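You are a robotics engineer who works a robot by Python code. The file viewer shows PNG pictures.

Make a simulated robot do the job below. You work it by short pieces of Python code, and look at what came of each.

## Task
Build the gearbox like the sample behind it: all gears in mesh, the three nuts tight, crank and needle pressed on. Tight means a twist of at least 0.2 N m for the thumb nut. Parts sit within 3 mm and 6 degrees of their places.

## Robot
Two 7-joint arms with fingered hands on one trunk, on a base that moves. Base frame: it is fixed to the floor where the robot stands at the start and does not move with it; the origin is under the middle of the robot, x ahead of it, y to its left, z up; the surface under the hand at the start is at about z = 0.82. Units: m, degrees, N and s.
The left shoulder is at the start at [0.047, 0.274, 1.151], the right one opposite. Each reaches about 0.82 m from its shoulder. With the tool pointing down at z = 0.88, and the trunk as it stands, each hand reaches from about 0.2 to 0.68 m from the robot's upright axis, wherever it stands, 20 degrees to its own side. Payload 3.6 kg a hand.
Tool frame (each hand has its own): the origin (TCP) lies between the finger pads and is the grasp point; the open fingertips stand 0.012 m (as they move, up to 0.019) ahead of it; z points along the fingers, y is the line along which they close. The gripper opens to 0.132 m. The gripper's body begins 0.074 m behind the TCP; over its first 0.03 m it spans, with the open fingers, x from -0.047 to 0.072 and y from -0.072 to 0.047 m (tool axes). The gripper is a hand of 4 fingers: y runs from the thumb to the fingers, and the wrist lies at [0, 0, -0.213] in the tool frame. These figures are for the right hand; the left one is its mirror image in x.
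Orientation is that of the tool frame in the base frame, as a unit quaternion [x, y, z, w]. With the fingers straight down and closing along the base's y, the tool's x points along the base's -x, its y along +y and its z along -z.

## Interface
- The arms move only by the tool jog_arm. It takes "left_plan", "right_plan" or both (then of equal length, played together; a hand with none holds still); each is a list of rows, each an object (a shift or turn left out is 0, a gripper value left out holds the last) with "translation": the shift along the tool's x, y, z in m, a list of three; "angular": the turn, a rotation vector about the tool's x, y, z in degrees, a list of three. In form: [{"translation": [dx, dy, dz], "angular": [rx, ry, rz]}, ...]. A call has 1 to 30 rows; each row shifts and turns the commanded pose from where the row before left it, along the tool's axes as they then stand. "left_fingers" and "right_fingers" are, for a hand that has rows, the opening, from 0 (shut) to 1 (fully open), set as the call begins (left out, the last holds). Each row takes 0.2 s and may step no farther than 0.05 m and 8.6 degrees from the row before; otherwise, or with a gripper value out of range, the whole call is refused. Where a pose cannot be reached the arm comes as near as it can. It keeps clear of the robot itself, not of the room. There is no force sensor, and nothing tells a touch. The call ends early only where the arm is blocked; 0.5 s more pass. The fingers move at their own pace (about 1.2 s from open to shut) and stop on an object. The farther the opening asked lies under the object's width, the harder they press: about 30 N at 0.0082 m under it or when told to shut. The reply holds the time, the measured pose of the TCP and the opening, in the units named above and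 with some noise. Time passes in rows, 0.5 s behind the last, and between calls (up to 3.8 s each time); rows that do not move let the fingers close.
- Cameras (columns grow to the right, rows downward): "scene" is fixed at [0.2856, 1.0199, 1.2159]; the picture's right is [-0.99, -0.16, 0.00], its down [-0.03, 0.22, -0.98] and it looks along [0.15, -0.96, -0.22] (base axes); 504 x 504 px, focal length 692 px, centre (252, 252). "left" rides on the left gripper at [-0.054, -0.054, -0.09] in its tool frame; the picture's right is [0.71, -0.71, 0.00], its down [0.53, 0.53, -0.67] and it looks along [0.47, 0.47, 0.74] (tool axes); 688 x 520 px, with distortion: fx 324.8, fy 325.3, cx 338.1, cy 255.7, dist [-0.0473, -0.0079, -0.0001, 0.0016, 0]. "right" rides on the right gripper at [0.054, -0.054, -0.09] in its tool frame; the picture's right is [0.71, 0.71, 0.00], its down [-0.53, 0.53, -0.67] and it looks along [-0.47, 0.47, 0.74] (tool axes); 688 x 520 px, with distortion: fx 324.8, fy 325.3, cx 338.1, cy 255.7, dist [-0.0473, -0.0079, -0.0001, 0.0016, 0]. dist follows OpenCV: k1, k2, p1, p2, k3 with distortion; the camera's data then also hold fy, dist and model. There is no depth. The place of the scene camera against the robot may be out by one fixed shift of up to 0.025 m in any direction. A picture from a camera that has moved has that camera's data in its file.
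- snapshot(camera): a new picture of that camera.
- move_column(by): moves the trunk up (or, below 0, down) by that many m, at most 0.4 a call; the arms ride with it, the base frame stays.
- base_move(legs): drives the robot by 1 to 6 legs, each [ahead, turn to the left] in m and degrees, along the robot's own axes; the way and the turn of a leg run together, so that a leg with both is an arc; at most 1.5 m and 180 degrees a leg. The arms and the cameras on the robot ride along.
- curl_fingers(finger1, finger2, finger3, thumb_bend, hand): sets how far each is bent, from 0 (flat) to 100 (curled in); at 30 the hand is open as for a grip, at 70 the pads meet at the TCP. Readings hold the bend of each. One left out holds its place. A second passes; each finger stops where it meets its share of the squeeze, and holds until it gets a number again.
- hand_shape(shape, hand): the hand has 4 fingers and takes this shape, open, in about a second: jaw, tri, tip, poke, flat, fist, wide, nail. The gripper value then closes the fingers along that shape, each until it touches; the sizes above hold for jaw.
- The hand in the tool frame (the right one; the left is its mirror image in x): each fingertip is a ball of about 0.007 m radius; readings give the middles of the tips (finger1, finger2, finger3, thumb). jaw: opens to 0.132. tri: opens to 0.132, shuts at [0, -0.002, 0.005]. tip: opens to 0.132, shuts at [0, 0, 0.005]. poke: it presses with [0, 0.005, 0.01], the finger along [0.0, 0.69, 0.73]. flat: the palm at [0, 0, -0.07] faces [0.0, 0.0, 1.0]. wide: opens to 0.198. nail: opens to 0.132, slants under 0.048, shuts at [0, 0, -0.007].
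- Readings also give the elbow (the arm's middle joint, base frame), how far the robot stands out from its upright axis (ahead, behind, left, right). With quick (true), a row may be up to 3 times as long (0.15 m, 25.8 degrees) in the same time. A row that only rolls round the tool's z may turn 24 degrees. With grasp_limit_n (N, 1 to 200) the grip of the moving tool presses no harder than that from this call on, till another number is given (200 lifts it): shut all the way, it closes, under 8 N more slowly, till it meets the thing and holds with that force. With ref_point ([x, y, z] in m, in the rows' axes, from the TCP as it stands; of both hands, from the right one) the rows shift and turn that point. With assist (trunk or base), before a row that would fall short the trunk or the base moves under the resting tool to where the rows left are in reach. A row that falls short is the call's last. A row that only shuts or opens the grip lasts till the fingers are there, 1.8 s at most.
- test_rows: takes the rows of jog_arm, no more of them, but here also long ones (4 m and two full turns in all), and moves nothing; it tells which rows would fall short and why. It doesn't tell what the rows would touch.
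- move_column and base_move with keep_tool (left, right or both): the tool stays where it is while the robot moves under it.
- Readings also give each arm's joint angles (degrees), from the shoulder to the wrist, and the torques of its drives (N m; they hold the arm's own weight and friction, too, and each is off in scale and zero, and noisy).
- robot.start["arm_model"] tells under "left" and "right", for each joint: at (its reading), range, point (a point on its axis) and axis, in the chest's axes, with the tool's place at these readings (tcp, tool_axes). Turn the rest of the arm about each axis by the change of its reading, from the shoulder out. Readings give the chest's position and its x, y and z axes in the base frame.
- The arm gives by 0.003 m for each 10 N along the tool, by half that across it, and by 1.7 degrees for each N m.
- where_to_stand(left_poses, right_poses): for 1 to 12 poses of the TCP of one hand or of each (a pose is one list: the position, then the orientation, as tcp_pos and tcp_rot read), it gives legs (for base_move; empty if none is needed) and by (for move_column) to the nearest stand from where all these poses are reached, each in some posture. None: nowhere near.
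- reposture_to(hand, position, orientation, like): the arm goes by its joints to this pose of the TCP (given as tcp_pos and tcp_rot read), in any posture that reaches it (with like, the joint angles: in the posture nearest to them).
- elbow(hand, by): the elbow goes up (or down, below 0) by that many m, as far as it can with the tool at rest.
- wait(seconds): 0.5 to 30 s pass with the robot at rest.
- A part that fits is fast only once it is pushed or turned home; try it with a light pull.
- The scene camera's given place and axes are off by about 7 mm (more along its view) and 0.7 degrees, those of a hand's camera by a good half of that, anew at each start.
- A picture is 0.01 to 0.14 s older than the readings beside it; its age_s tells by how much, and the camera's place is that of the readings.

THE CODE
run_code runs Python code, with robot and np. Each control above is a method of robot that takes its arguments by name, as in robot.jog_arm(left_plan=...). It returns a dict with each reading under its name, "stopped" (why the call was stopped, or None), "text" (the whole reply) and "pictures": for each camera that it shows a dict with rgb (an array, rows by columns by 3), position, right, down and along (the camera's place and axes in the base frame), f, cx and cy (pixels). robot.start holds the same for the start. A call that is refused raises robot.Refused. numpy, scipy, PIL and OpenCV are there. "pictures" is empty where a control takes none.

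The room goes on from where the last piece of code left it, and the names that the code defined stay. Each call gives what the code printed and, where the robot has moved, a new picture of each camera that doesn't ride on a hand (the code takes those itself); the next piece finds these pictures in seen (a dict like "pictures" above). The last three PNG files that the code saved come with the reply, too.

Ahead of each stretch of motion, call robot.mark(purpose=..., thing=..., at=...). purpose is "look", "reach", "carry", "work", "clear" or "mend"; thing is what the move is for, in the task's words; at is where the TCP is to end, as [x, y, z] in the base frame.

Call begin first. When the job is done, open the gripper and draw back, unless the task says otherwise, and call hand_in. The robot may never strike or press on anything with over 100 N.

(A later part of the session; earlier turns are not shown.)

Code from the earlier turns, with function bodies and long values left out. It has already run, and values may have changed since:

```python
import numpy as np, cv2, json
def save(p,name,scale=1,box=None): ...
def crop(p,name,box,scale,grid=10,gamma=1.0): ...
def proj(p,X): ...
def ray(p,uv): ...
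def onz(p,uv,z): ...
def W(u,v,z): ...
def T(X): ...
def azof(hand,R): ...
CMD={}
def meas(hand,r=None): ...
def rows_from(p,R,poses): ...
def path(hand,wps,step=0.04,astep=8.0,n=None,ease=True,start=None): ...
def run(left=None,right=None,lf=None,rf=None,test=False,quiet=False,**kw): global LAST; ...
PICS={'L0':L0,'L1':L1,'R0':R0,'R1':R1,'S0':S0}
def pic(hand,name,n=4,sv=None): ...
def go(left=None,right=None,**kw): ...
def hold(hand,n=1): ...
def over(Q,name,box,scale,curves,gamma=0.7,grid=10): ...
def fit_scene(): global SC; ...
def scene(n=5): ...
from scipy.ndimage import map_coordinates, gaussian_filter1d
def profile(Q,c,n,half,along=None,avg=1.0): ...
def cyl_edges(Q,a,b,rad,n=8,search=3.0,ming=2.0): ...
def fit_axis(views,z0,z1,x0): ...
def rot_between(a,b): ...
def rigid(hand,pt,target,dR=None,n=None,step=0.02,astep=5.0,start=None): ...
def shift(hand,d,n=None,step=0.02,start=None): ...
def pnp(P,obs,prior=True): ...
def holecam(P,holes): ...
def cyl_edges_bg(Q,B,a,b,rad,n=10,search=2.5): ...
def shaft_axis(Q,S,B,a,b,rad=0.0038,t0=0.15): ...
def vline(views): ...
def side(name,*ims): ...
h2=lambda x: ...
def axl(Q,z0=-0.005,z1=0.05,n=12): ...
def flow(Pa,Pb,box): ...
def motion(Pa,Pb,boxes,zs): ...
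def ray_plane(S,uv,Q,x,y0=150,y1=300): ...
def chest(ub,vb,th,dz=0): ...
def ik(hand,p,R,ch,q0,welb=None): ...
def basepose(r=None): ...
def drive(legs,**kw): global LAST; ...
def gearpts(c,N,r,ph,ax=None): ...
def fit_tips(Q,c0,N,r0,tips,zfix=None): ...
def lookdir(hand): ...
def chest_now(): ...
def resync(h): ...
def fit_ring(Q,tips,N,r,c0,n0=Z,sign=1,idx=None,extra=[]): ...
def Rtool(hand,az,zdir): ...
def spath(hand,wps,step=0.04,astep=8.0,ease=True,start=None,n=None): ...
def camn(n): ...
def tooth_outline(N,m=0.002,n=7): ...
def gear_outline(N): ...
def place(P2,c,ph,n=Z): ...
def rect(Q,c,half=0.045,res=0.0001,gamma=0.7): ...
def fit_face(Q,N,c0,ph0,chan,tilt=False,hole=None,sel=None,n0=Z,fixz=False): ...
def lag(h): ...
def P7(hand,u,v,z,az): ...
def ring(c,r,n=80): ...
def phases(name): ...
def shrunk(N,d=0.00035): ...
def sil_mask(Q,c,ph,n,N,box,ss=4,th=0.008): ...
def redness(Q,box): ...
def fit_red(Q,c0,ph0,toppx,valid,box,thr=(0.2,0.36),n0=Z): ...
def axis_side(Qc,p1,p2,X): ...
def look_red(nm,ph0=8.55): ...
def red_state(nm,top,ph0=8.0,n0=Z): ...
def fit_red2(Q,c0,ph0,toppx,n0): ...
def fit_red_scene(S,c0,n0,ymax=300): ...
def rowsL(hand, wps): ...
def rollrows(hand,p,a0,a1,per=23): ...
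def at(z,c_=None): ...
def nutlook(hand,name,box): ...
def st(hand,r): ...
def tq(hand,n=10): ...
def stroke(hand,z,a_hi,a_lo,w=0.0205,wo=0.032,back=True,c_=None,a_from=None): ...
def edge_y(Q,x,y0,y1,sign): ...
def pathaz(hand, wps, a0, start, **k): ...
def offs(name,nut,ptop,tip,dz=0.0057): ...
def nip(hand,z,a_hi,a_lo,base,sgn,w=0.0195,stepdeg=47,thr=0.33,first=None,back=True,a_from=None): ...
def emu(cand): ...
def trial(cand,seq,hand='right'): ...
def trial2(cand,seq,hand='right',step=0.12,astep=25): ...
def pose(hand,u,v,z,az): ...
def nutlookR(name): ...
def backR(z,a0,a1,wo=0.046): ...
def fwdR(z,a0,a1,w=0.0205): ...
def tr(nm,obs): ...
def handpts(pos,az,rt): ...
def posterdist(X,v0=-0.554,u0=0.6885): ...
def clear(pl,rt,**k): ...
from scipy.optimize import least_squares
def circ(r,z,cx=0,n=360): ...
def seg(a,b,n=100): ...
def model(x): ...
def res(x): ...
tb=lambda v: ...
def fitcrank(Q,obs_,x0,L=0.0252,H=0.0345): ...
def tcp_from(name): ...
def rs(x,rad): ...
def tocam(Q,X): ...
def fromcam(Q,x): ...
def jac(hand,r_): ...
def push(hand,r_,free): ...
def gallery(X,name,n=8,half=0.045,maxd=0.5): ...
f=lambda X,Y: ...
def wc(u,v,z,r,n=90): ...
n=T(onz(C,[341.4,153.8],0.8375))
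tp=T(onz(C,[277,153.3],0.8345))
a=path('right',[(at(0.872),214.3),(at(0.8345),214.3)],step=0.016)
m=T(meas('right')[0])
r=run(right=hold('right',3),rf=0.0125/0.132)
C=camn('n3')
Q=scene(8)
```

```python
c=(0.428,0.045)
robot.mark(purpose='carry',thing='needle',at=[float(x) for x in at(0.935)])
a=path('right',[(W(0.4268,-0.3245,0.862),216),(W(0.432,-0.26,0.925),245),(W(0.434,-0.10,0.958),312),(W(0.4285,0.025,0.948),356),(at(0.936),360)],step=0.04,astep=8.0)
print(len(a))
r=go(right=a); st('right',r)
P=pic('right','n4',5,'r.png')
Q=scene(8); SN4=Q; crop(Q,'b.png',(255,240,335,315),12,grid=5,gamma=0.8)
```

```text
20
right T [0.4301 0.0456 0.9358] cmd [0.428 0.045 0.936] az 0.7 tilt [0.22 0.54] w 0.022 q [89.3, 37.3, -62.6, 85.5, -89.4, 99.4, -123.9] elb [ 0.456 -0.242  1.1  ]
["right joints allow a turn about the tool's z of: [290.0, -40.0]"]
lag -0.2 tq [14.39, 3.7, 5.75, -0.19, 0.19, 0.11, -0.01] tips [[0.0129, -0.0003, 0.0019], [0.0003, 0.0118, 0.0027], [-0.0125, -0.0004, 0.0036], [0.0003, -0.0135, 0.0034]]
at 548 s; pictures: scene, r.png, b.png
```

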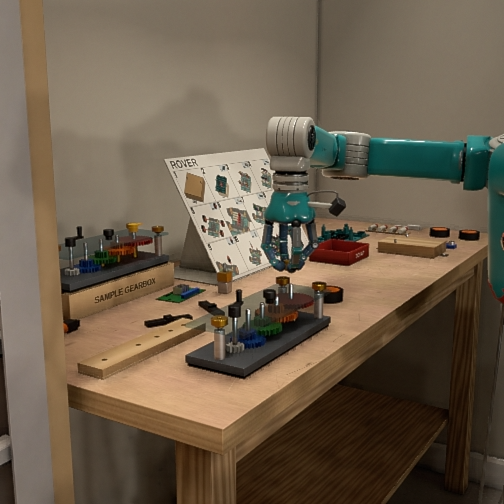

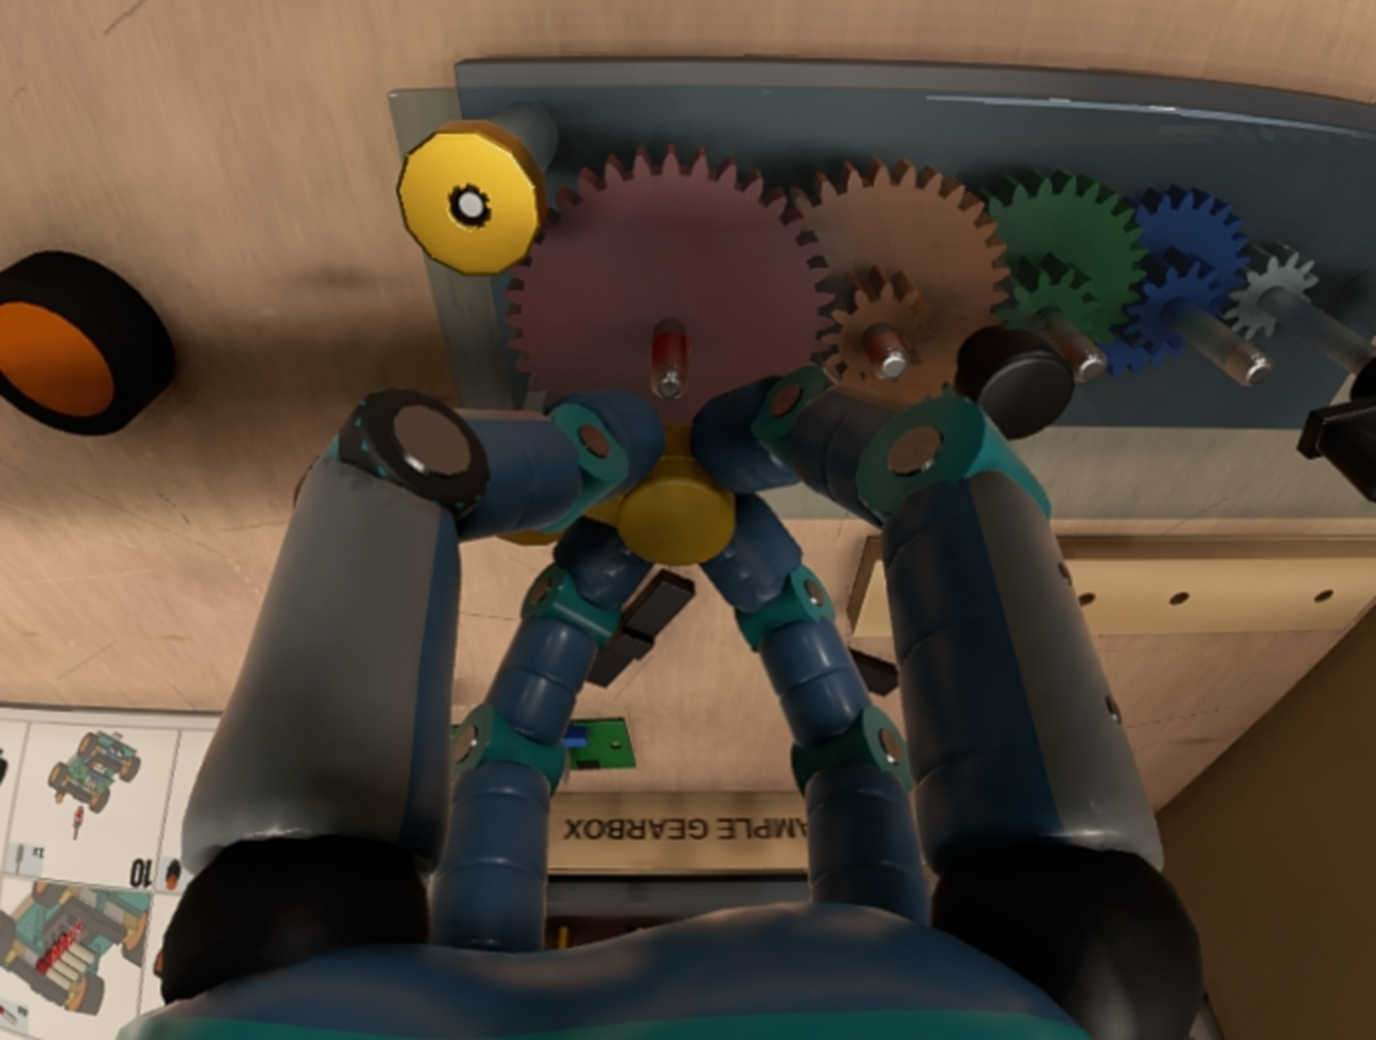

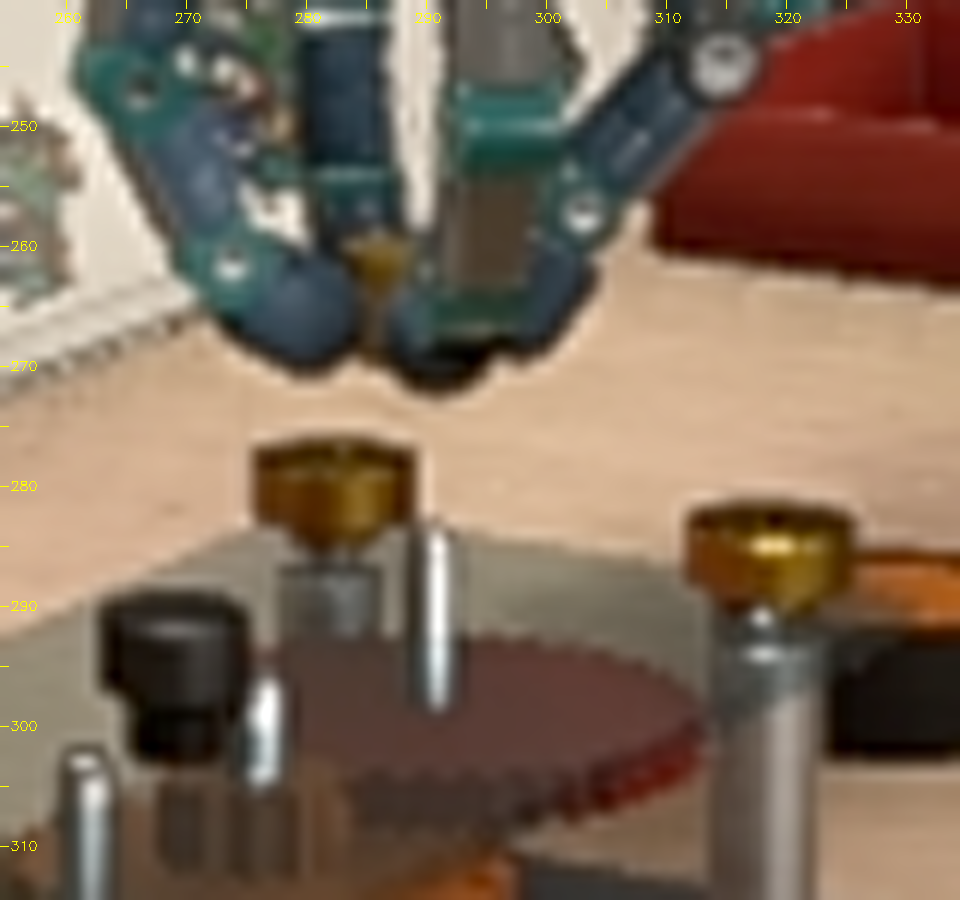

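```python
C=camn('n4')
crop(C,'a.png',(295,150,385,295),8,grid=5,gamma=0.7)
crop(C,'c.png',(190,50,290,150),8,grid=5,gamma=0.7)
print('tip',T(onz(C,[335,191],0.9067)))
for z in (0.900,0.903,0.906,0.909):
    print(z,proj(SN4,[W(0.463,0.008,z),W(0.391,0.009,z)]).round(1).tolist(), T(onz(C,[[199,100],[270,102],[235,101]],z)[0]),T(onz(C,[270,102],z)))
print('TCP in scene',proj(SN4,meas('right')[0]))
```

```text
tip [0.4261 0.0438 0.9067]
0.9 [[283.3, 280.1], [319.5, 285.9]] [ 0.391  -0.0068  0.9   ] [0.3922 0.0197 0.9   ]
0.903 [[283.3, 278.4], [319.6, 284.2]] [ 0.3902 -0.0056  0.903 ] [0.3914 0.0203 0.903 ]
0.906 [[283.3, 276.8], [319.6, 282.5]] [ 0.3894 -0.0044  0.906 ] [0.3905 0.0208 0.906 ]
0.909 [[283.3, 275.2], [319.7, 280.8]] [ 0.3886 -0.0032  0.909 ] [0.3897 0.0214 0.909 ]
TCP in scene [[289.7282 267.127 ]]
at 548 s; pictures: a.png, c.png
```

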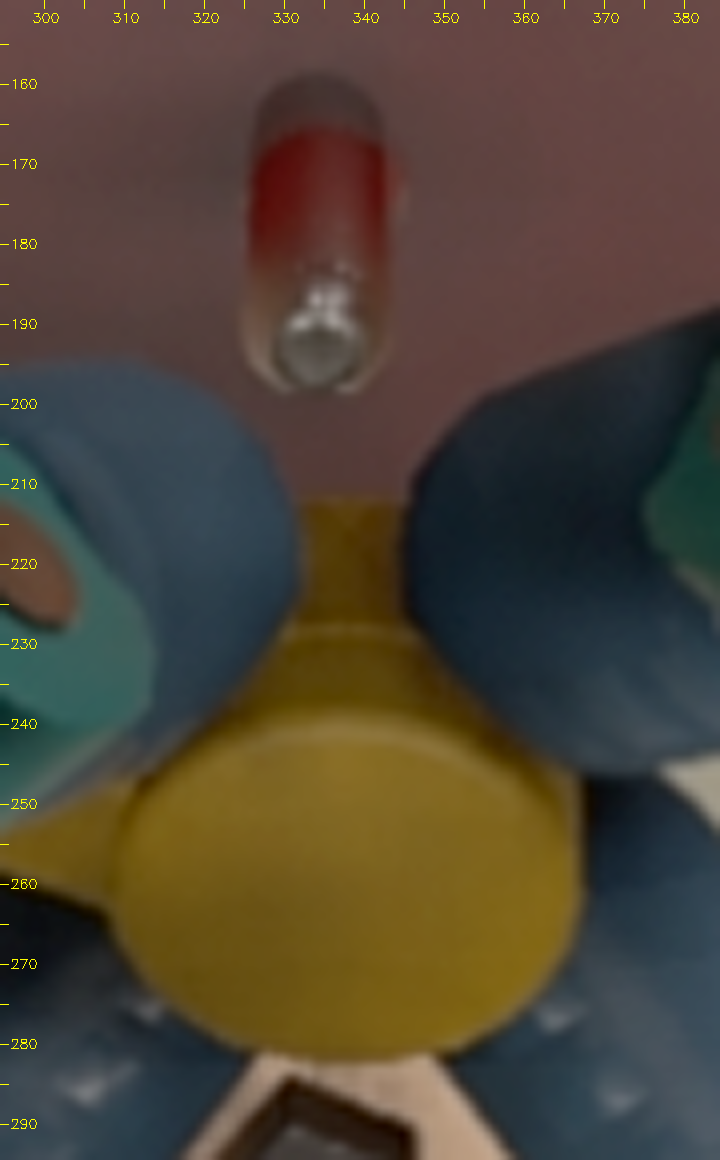

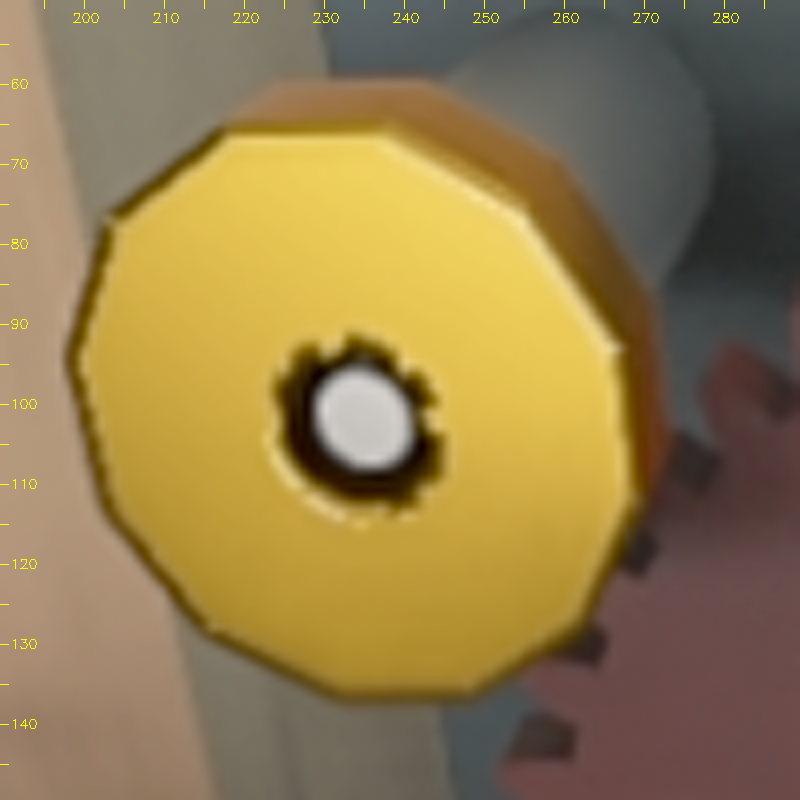

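```python
def hubfit(C,pts):
    pts=np.array(pts,float); m=meas('right',C['r']) if 'r' in C else meas('right')
    R=m[1]; ex,ey=R.apply([1,0,0]),R.apply([0,1,0]); nz=R.apply([0,0,1])
    d=ray(C,pts)
    def f(x):
        X=m[0]+R.apply(x); t=((X-C['position'])@nz)/(d@nz); o=C['position']+d*t[:,None]
        return (np.linalg.norm(o-X,axis=1)-0.010)*1e3
    s=least_squares(f,[0,0,-0.008]); return s.x,s.fun.round(2),m[0]+R.apply(s.x)
# edge points of the hub top by gradient
from scipy.ndimage import map_coordinates
def edgepts(C,c0,rx,ry,angs,w=4):
    im=C['rgb'].astype(float); y=(im[...,0]+im[...,1])/2-im[...,2]
    out=[]
    for a in np.radians(angs):
        s=np.linspace(-w,w,81); px=c0[0]+(rx+s)*np.cos(a); py=c0[1]+(ry+s)*np.sin(a)
        p=gaussian_filter1d(map_coordinates(y,[py,px],order=3),5); i=np.argmin(np.gradient(p)); out.append((px[i],py[i]))
    return np.array(out)
E=edgepts(C,(337.7,260),29.3,22.3,[0,10,20,30,40,50,130,140,150,160,170])
E=np.r_[E,[[338,282.3],[338,238.6]]]
x,res_,X=hubfit(C,E); print(E.round(1)); print(x*1e3,res_,T(X))
tip=onz(C,[334.1,192.8],0.9067); print('tip',T(tip))
Rm=meas('right')[1]; hb=X+Rm.apply([0,0,0.016]); print('hub bottom',T(hb))
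print(proj(SN4,[W(0.428,0.045,0.9067),W(0.428,0.045,0.9275),W(0.428,0.045,0.9435)]))
Q=scene(12); SN4=Q
crop(Q,'b.png',(272,250,308,300),24,grid=2,gamma=0.6)
_=over(C,'a.png',(295,150,385,295),8,[wc(*T(X),0.01),(wc(*T(hb),0.01),1),(wc(T(hb)[0],T(hb)[1],0.9067,0.002),2)],grid=5)
```

```text
[[367.  260. ]
 [366.7 263.9]
 [365.5 267.7]
 [363.3 271.3]
 [360.5 274.6]
 [357.  277.7]
 [318.7 277.2]
 [315.3 274.3]
 [312.1 271.3]
 [309.9 267.7]
 [307.9 264. ]
 [338.  282.3]
 [338.  238.6]]
[ -0.9896  -0.1809 -10.0243] [-0.05 -0.06 -0.01 -0.02  0.03  0.23 -0.03 -0.14 -0.03 -0.03  0.22 -0.08 -0.02] [0.4307 0.0447 0.9458]
tip [0.427  0.0434 0.9067]
hub bottom [0.4307 0.0448 0.9298]
[[290.7427 283.7805]
 [290.9215 271.9573]
 [291.0599 262.8006]]
at 548 s; pictures: b.png, a.png
```

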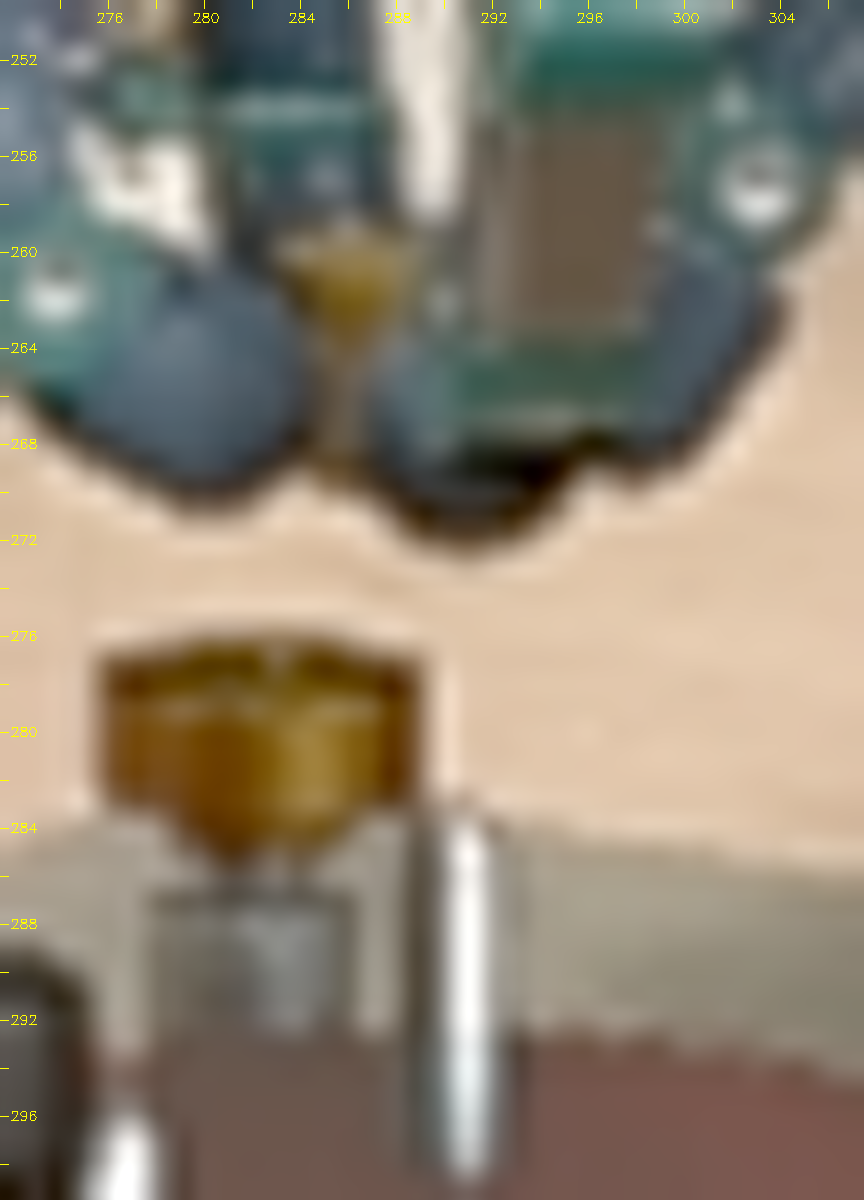

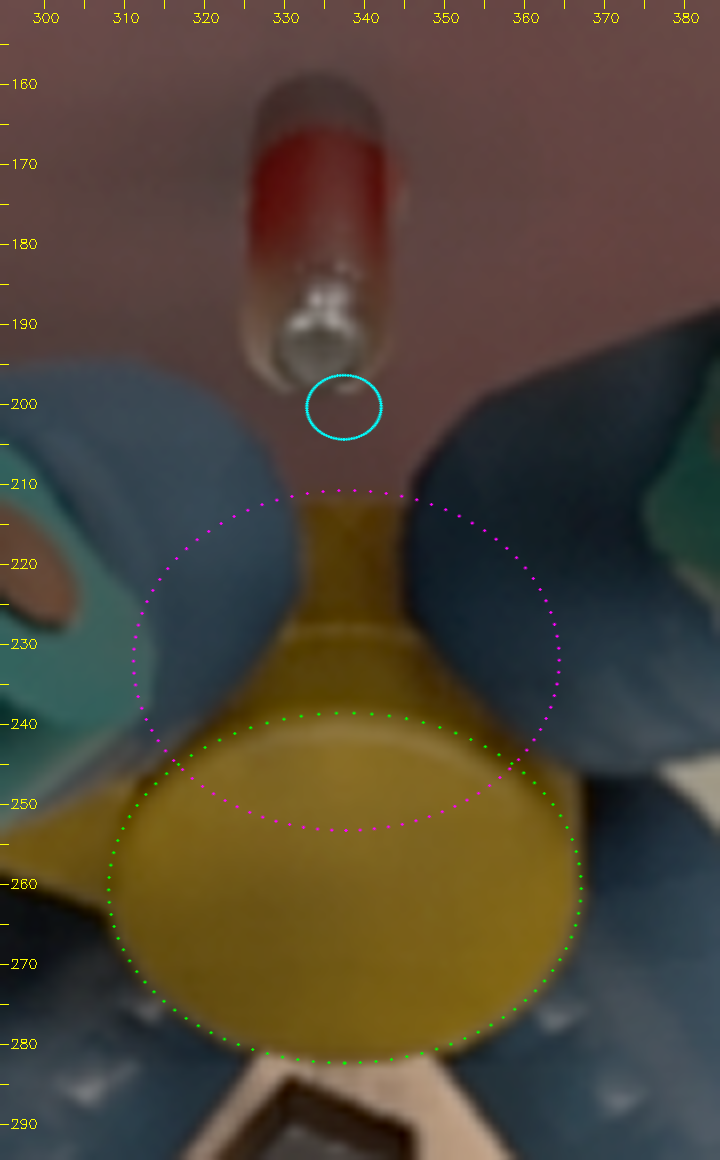

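```python
c=(0.428-0.0035,0.045-0.0015)
robot.mark(purpose='carry',thing='needle',at=[float(x) for x in at(0.9165)])
a=path('right',[(at(0.9165),359.7)],n=3)
r=go(right=a); st('right',r); FREE=np.array(r['right_joint torques'])
def looksh(name):
    P=pic('right',name,6); C=camn(name)
    E=edgepts(C,(337.7,260),29.3,22.3,[0,10,20,30,40,50,130,140,150,160,170])
    print(E.round(1)[[0,3,7,10]].tolist())
    crop(C,'a.png',(295,150,385,295),8,grid=5,gamma=0.7)
    Q=scene(12); SCN[name]=Q
    crop(Q,'b.png',(262,258,330,314),16,grid=2,gamma=0.6)
    return C,Q
SCN={}
C,Q=looksh('n5')
```

```text
right hand would fall short: row 1, 2 (row 1: joint 7 at its end (1 is at the shoulder); short by 0.003 m and 50.0 degrees; another posture of the arm reaches the last pose; with assist the robot looks for a place from which the rows are in reach)
right fingertips at the last pose, as now bent (base frame): [[0.404, -0.111, 0.914], [0.42, -0.118, 0.915], [0.413, -0.134, 0.913], [0.396, -0.128, 0.913]]
Traceback (most recent call last):
  File "code285", line 4, in <module>
    r=go(right=a); st('right',r); FREE=np.array(r['right_joint torques'])
  File "code19", line 10, in go
    if not ok(left,right): raise RuntimeError('not in reach')
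                           ^^^^^^^^^^^^^^^^^^^^^^^^^^^^^^^^^^
RuntimeError: not in reach
at 548 s; pictures: scene
```

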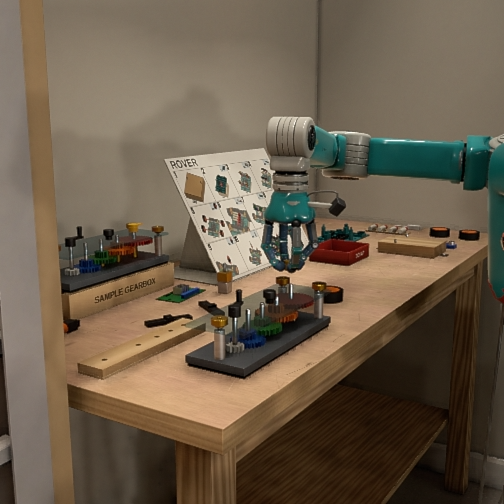

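```python
print(azof('right',CMD['right'][1]))
a=path('right',[(at(0.9165),None)],n=3)
print(rows_from(*CMD['right'],a))
r=go(right=a); st('right',r); FREE=np.array(r['right_joint torques'])
def looksh(name):
    P=pic('right',name,6); C=camn(name)
    E=edgepts(C,(337.7,260),29.3,22.3,[0,10,20,30,40,50,130,140,150,160,170])
    print(E.round(1)[[0,3,7,10]].tolist())
    crop(C,'a.png',(295,150,385,295),8,grid=5,gamma=0.7)
    Q=scene(12); SCN[name]=Q
    crop(Q,'b.png',(262,258,330,314),16,grid=2,gamma=0.6)
    return C,Q
SCN={}
C,Q=looksh('n5')
```

```text
4.754913936768999e-14
[{'translation': [0.00038890872965260714, -0.0009722718241315025, 0.005362500000000049], 'angular': [-0.0, -0.0, 6.3611093629270335e-15]}, {'translation': [0.0007071067811865449, -0.001767766952966346, 0.009750000000000036], 'angular': [0.0, 0.0, 0.0]}, {'translation': [0.00031819805153393804, -0.0007954951288348437, 0.004387499999999989], 'angular': [0.0, 0.0, 0.0]}]
right T [0.4264 0.0445 0.9167] cmd [0.4245 0.0435 0.9165] az 0.6 tilt [0.2  0.43] w 0.022 q [87.4, 37.1, -63.5, 87.1, -90.6, 97.8, -122.9] elb [ 0.458 -0.243  1.09 ]
["right joints allow a turn about the tool's z of: [290.0, -40.0]"]
lag 0.2 tq [14.2, 4.46, 5.77, 0.56, 0.13, 0.0, 0.03] tips [[0.0129, -0.0003, 0.0019], [0.0003, 0.0118, 0.0027], [-0.0125, -0.0004, 0.0036], [0.0003, -0.0135, 0.0034]]
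[[367.0, 260.0], [363.3, 271.3], [315.1, 274.5], [307.9, 264.0]]
at 549 s; pictures: scene, a.png, b.png
```

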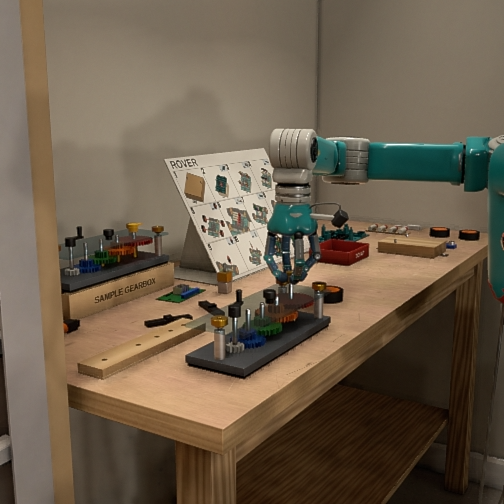

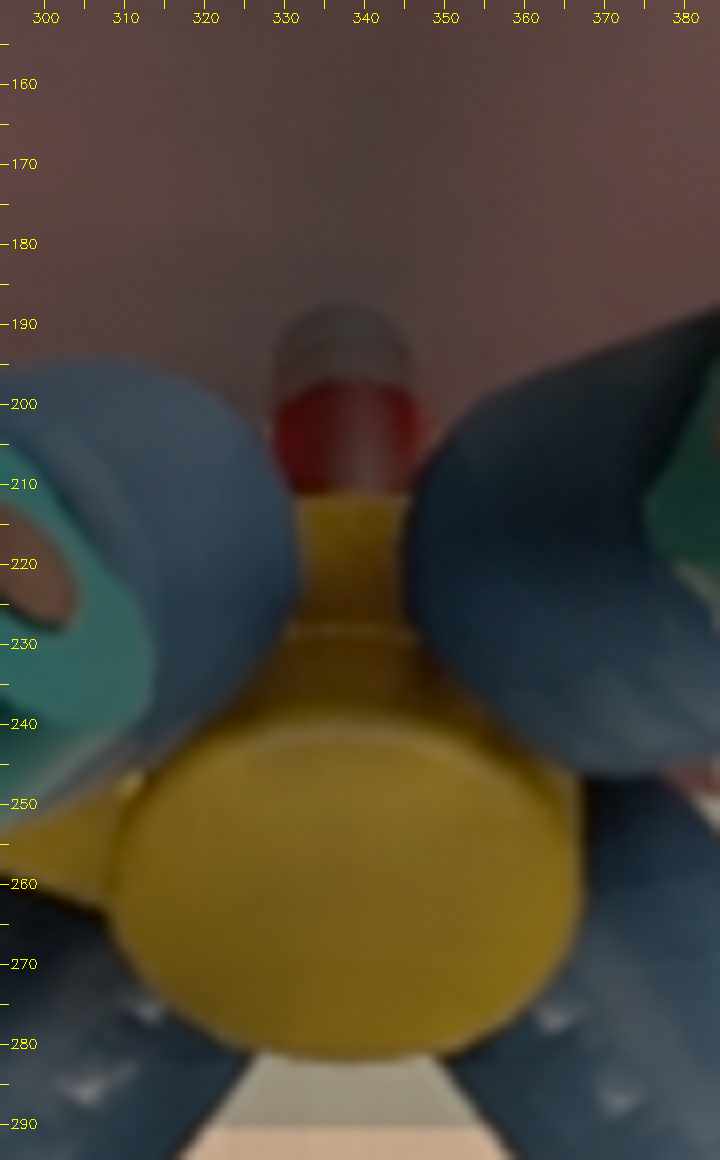

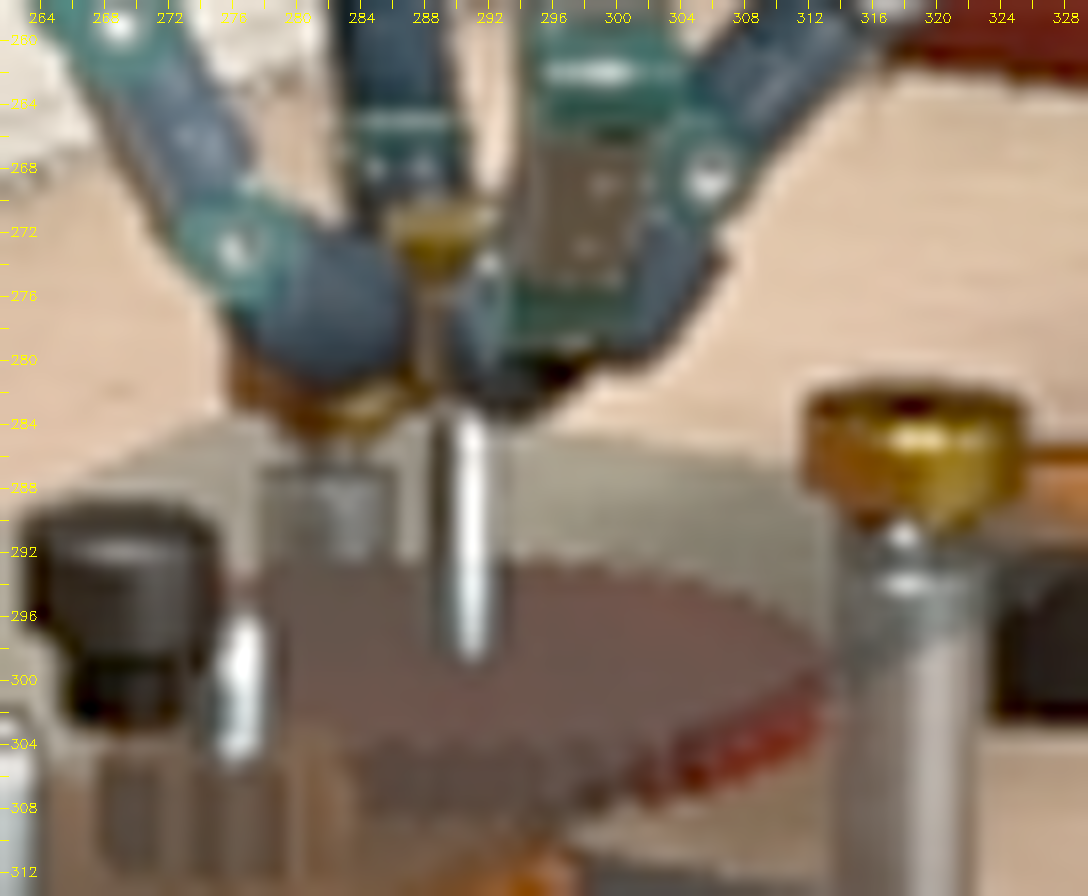

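```python
C4=camn('n4'); C5=camn('n5')
for z in (0.880,0.882,0.884):
    print(z,T(onz(C4,[334.0,158.8],z)),T(onz(C5,[337.3,187.8],z)))
for z in (0.886,0.888,0.890):
    print(z,T(onz(C4,[334.4,165.6],z)),T(onz(C5,[337.6,197.0],z)))
for nm,Cc in (('n4',C4),('n5',C5)):
    m=meas('right',PICS[nm]['r']); X=m[0]+m[1].apply(x); print(nm,'hub top',T(X),'bottom',T(X+m[1].apply([0,0,0.016])))
# scene shift of the hand by template match
A=SN4['rgb'].astype(np.float32).mean(2); B=SCN['n5']['rgb'].astype(np.float32).mean(2)
def tmatch(A,B,box,k=8,m=16):
    x0,y0,x1,y1=box; a=cv2.resize(A[y0:y1,x0:x1],None,fx=k,fy=k,interpolation=cv2.INTER_CUBIC); b=cv2.resize(B[y0-m:y1+m,x0-m:x1+m],None,fx=k,fy=k,interpolation=cv2.INTER_CUBIC)
    s=cv2.matchTemplate(b,a,cv2.TM_CCOEFF_NORMED); _,v,_,l=cv2.minMaxLoc(s); return l[0]/k-m,l[1]/k-m,round(v,2)
print(tmatch(A,B,(273,258,300,268)),tmatch(A,B,(275,205,305,222)))
print(proj(SN4,[meas('right',PICS['n4']['r'])[0],meas('right')[0]]))
save(C5,'r.png',2)
```

```text
0.88 [0.424  0.0433 0.88  ] [0.4245 0.0438 0.88  ]
0.882 [0.4231 0.0433 0.882 ] [0.4234 0.0438 0.882 ]
0.884 [0.4222 0.0433 0.884 ] [0.4222 0.0438 0.884 ]
0.886 [0.4246 0.0435 0.886 ] [0.4256 0.0439 0.886 ]
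0.888 [0.4236 0.0435 0.888 ] [0.4244 0.0439 0.888 ]
0.89 [0.4227 0.0435 0.89  ] [0.4232 0.0439 0.89  ]
n4 hub top [0.4307 0.0447 0.9458] bottom [0.4307 0.0448 0.9298]
n5 hub top [0.4269 0.0436 0.9267] bottom [0.427  0.0437 0.9107]
(2.625, 11.25, 0.9) (2.625, 11.75, 0.93)
[[289.7282 267.127 ]
 [291.8263 278.1688]]
at 549 s; pictures: r.png
```

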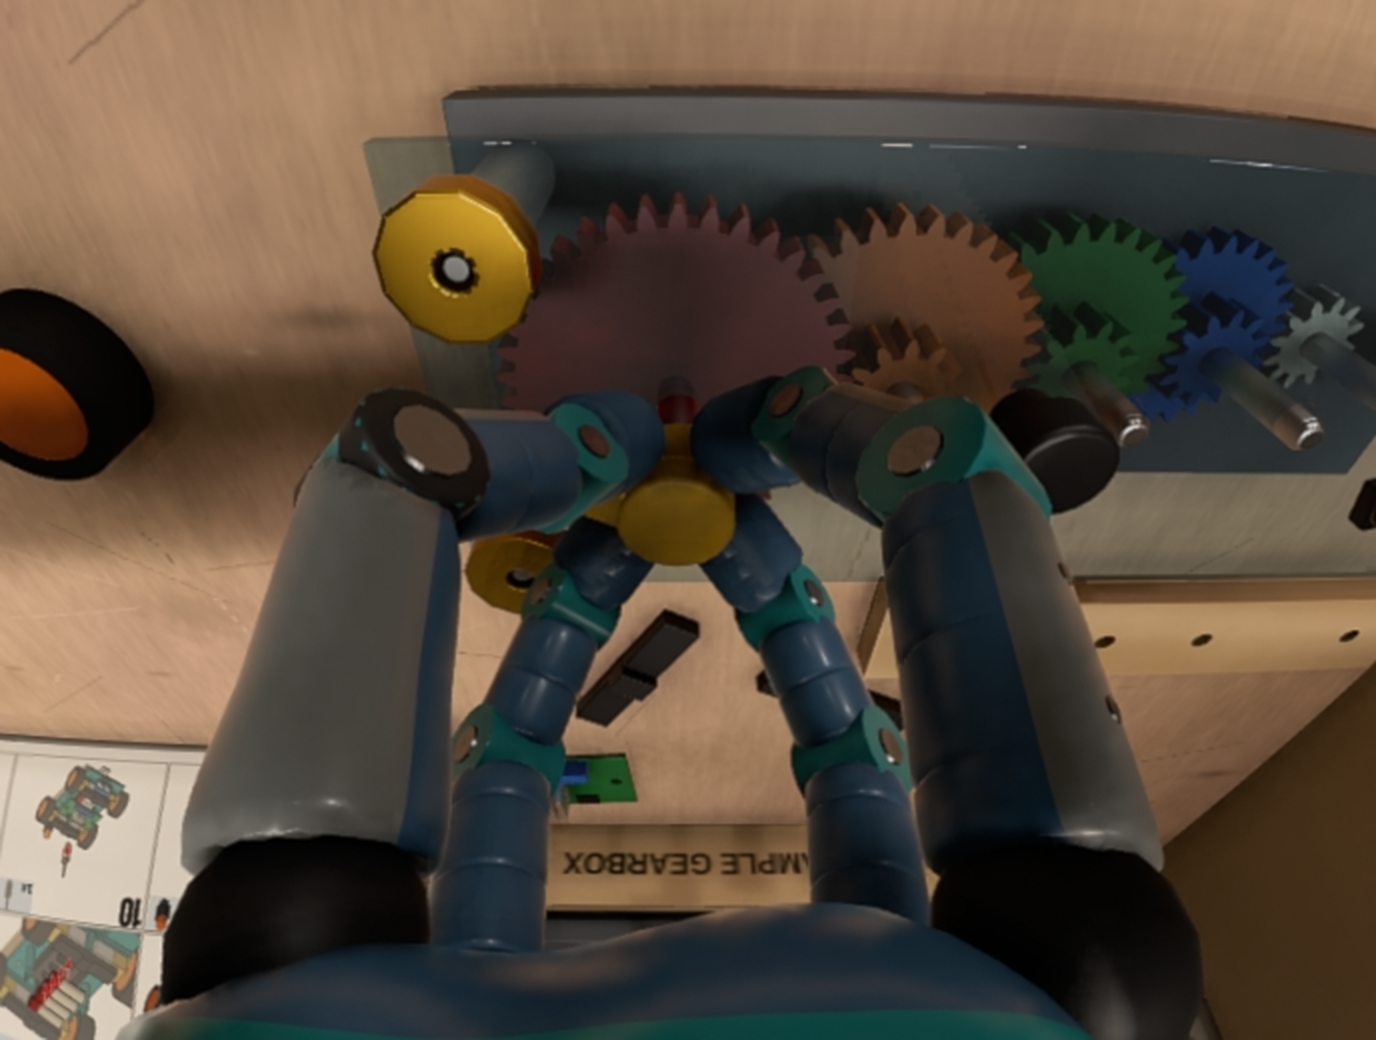

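```python
c=(c[0]+0.0007,c[1]+0.0001)
robot.mark(purpose='work',thing='needle',at=[float(x) for x in at(0.900)])
a=[(at(z),CMD['right'][1]) for z in (0.9145,0.9115,0.9085,0.906)]
r=go(right=a); st('right',r); print('push',push('right',r,FREE))
C,Q=looksh('n6')
```

```text
right T [0.4258 0.0454 0.9103] cmd [0.4252 0.0436 0.906 ] az 0.7 tilt [0.34 0.52] w 0.0224 q [86.9, 36.9, -63.9, 87.3, -91.3, 97.1, -122.7] elb [ 0.457 -0.244  1.088]
["right joints allow a turn about the tool's z of: [290.0, -40.0]"]
lag 4.3 tq [11.07, 2.32, 3.08, 0.11, 0.17, -0.08, 0.03] tips [[0.0129, -0.0003, 0.0019], [-0.0006, 0.0132, 0.0019], [-0.0119, 0.0004, 0.0015], [-0.0002, -0.0116, 0.0021]]
push [-0.5  2.6 -8.8]
[[369.1, 260.0], [365.1, 272.3], [315.0, 274.5], [306.1, 264.4]]
at 551 s; pictures: scene, a.png, b.png
```

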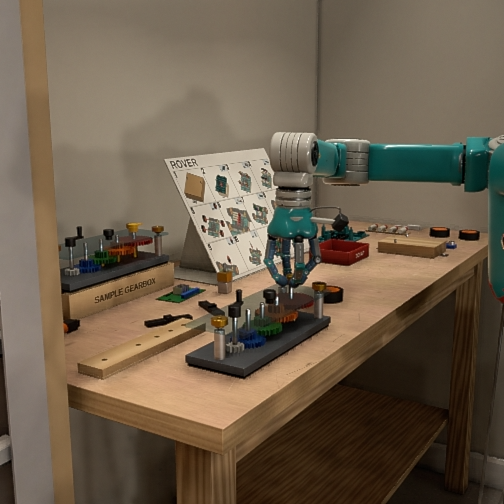

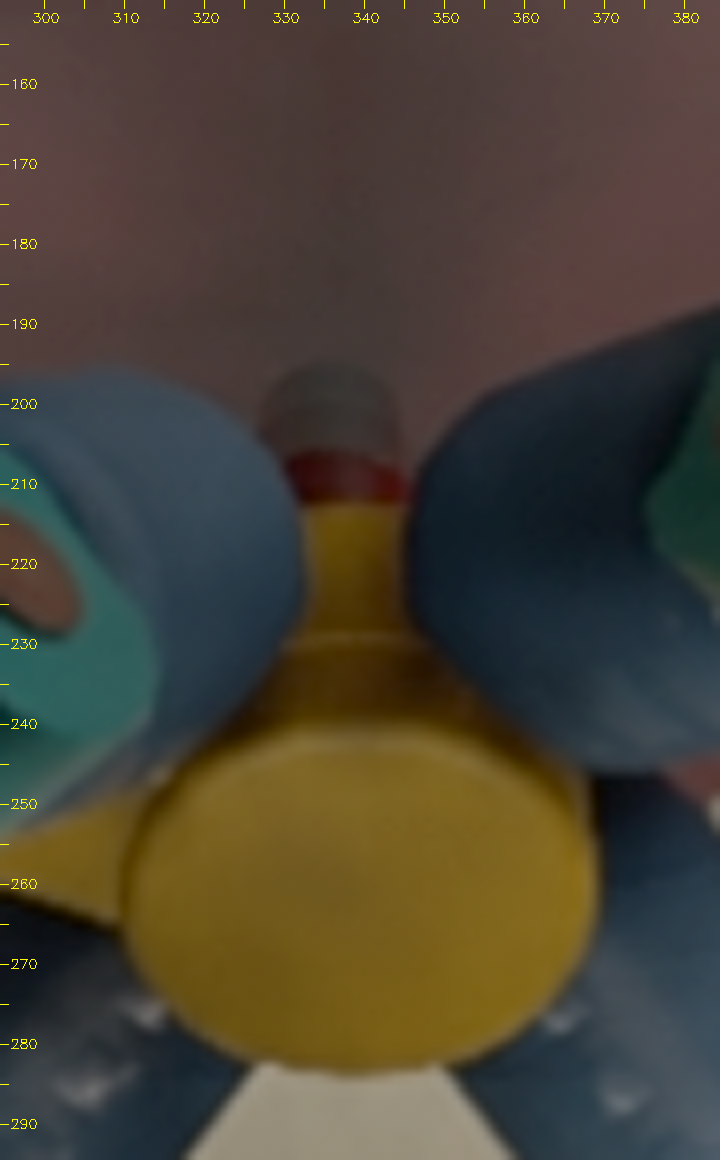

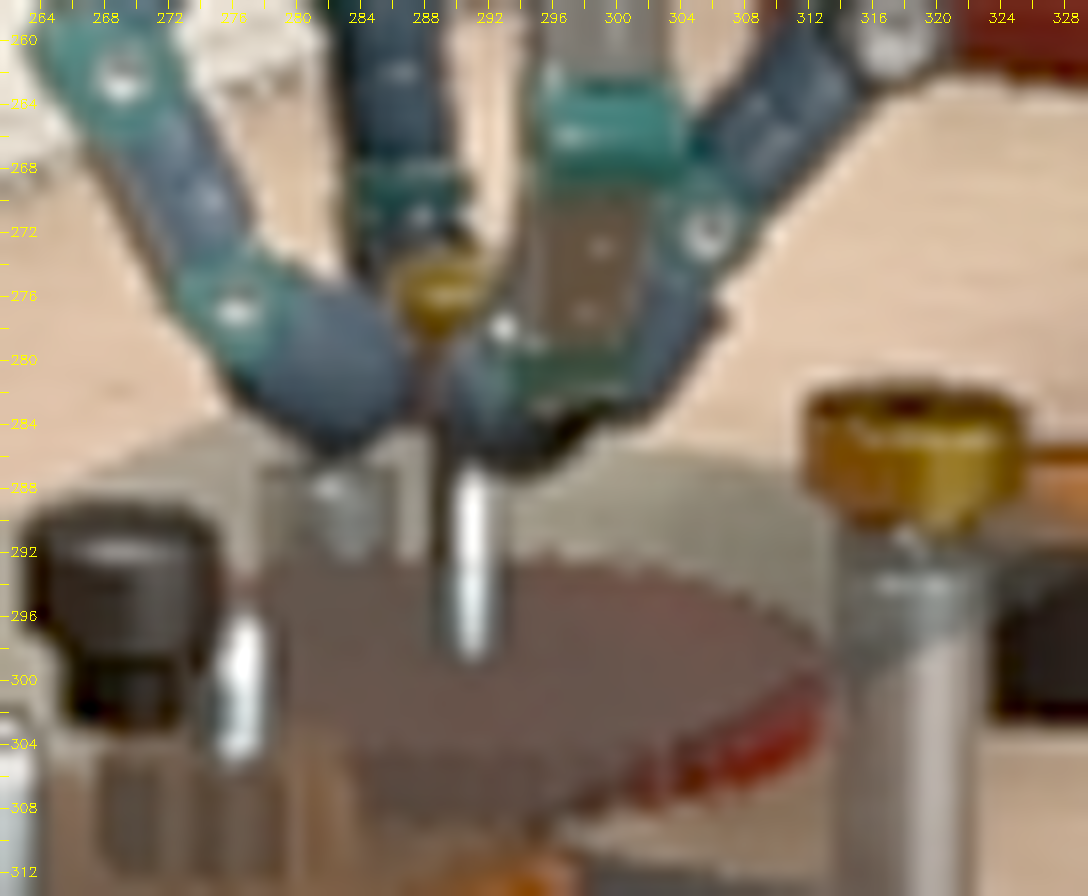

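```python
c=(c[0]+0.0016,c[1]-0.0016)
p0_=CMD['right'][0]
a=path('right',[(at(0.9055),None)],n=3)
r=go(right=a); st('right',r); print('push',push('right',r,FREE))
C,Q=looksh('n7')
```

```text
right T [0.4253 0.044  0.9105] cmd [0.4268 0.042  0.9055] az 1.0 tilt [0.24 0.65] w 0.0224 q [86.8, 37.3, -63.8, 87.6, -91.3, 97.0, -122.8] elb [ 0.459 -0.244  1.087]
["right joints allow a turn about the tool's z of: [290.0, -40.0]"]
lag 5.0 tq [9.81, 3.71, 2.73, 0.23, 0.16, 0.31, 0.01] tips [[0.013, -0.0008, 0.0027], [-0.0006, 0.0132, 0.0019], [-0.0119, 0.0004, 0.0015], [-0.0002, -0.0116, 0.0021]]
push [ 0.4 -0.8 -9.5]
[[369.1, 260.0], [365.2, 272.4], [315.1, 274.5], [306.0, 264.4]]
at 552 s; pictures: scene, a.png, b.png
```

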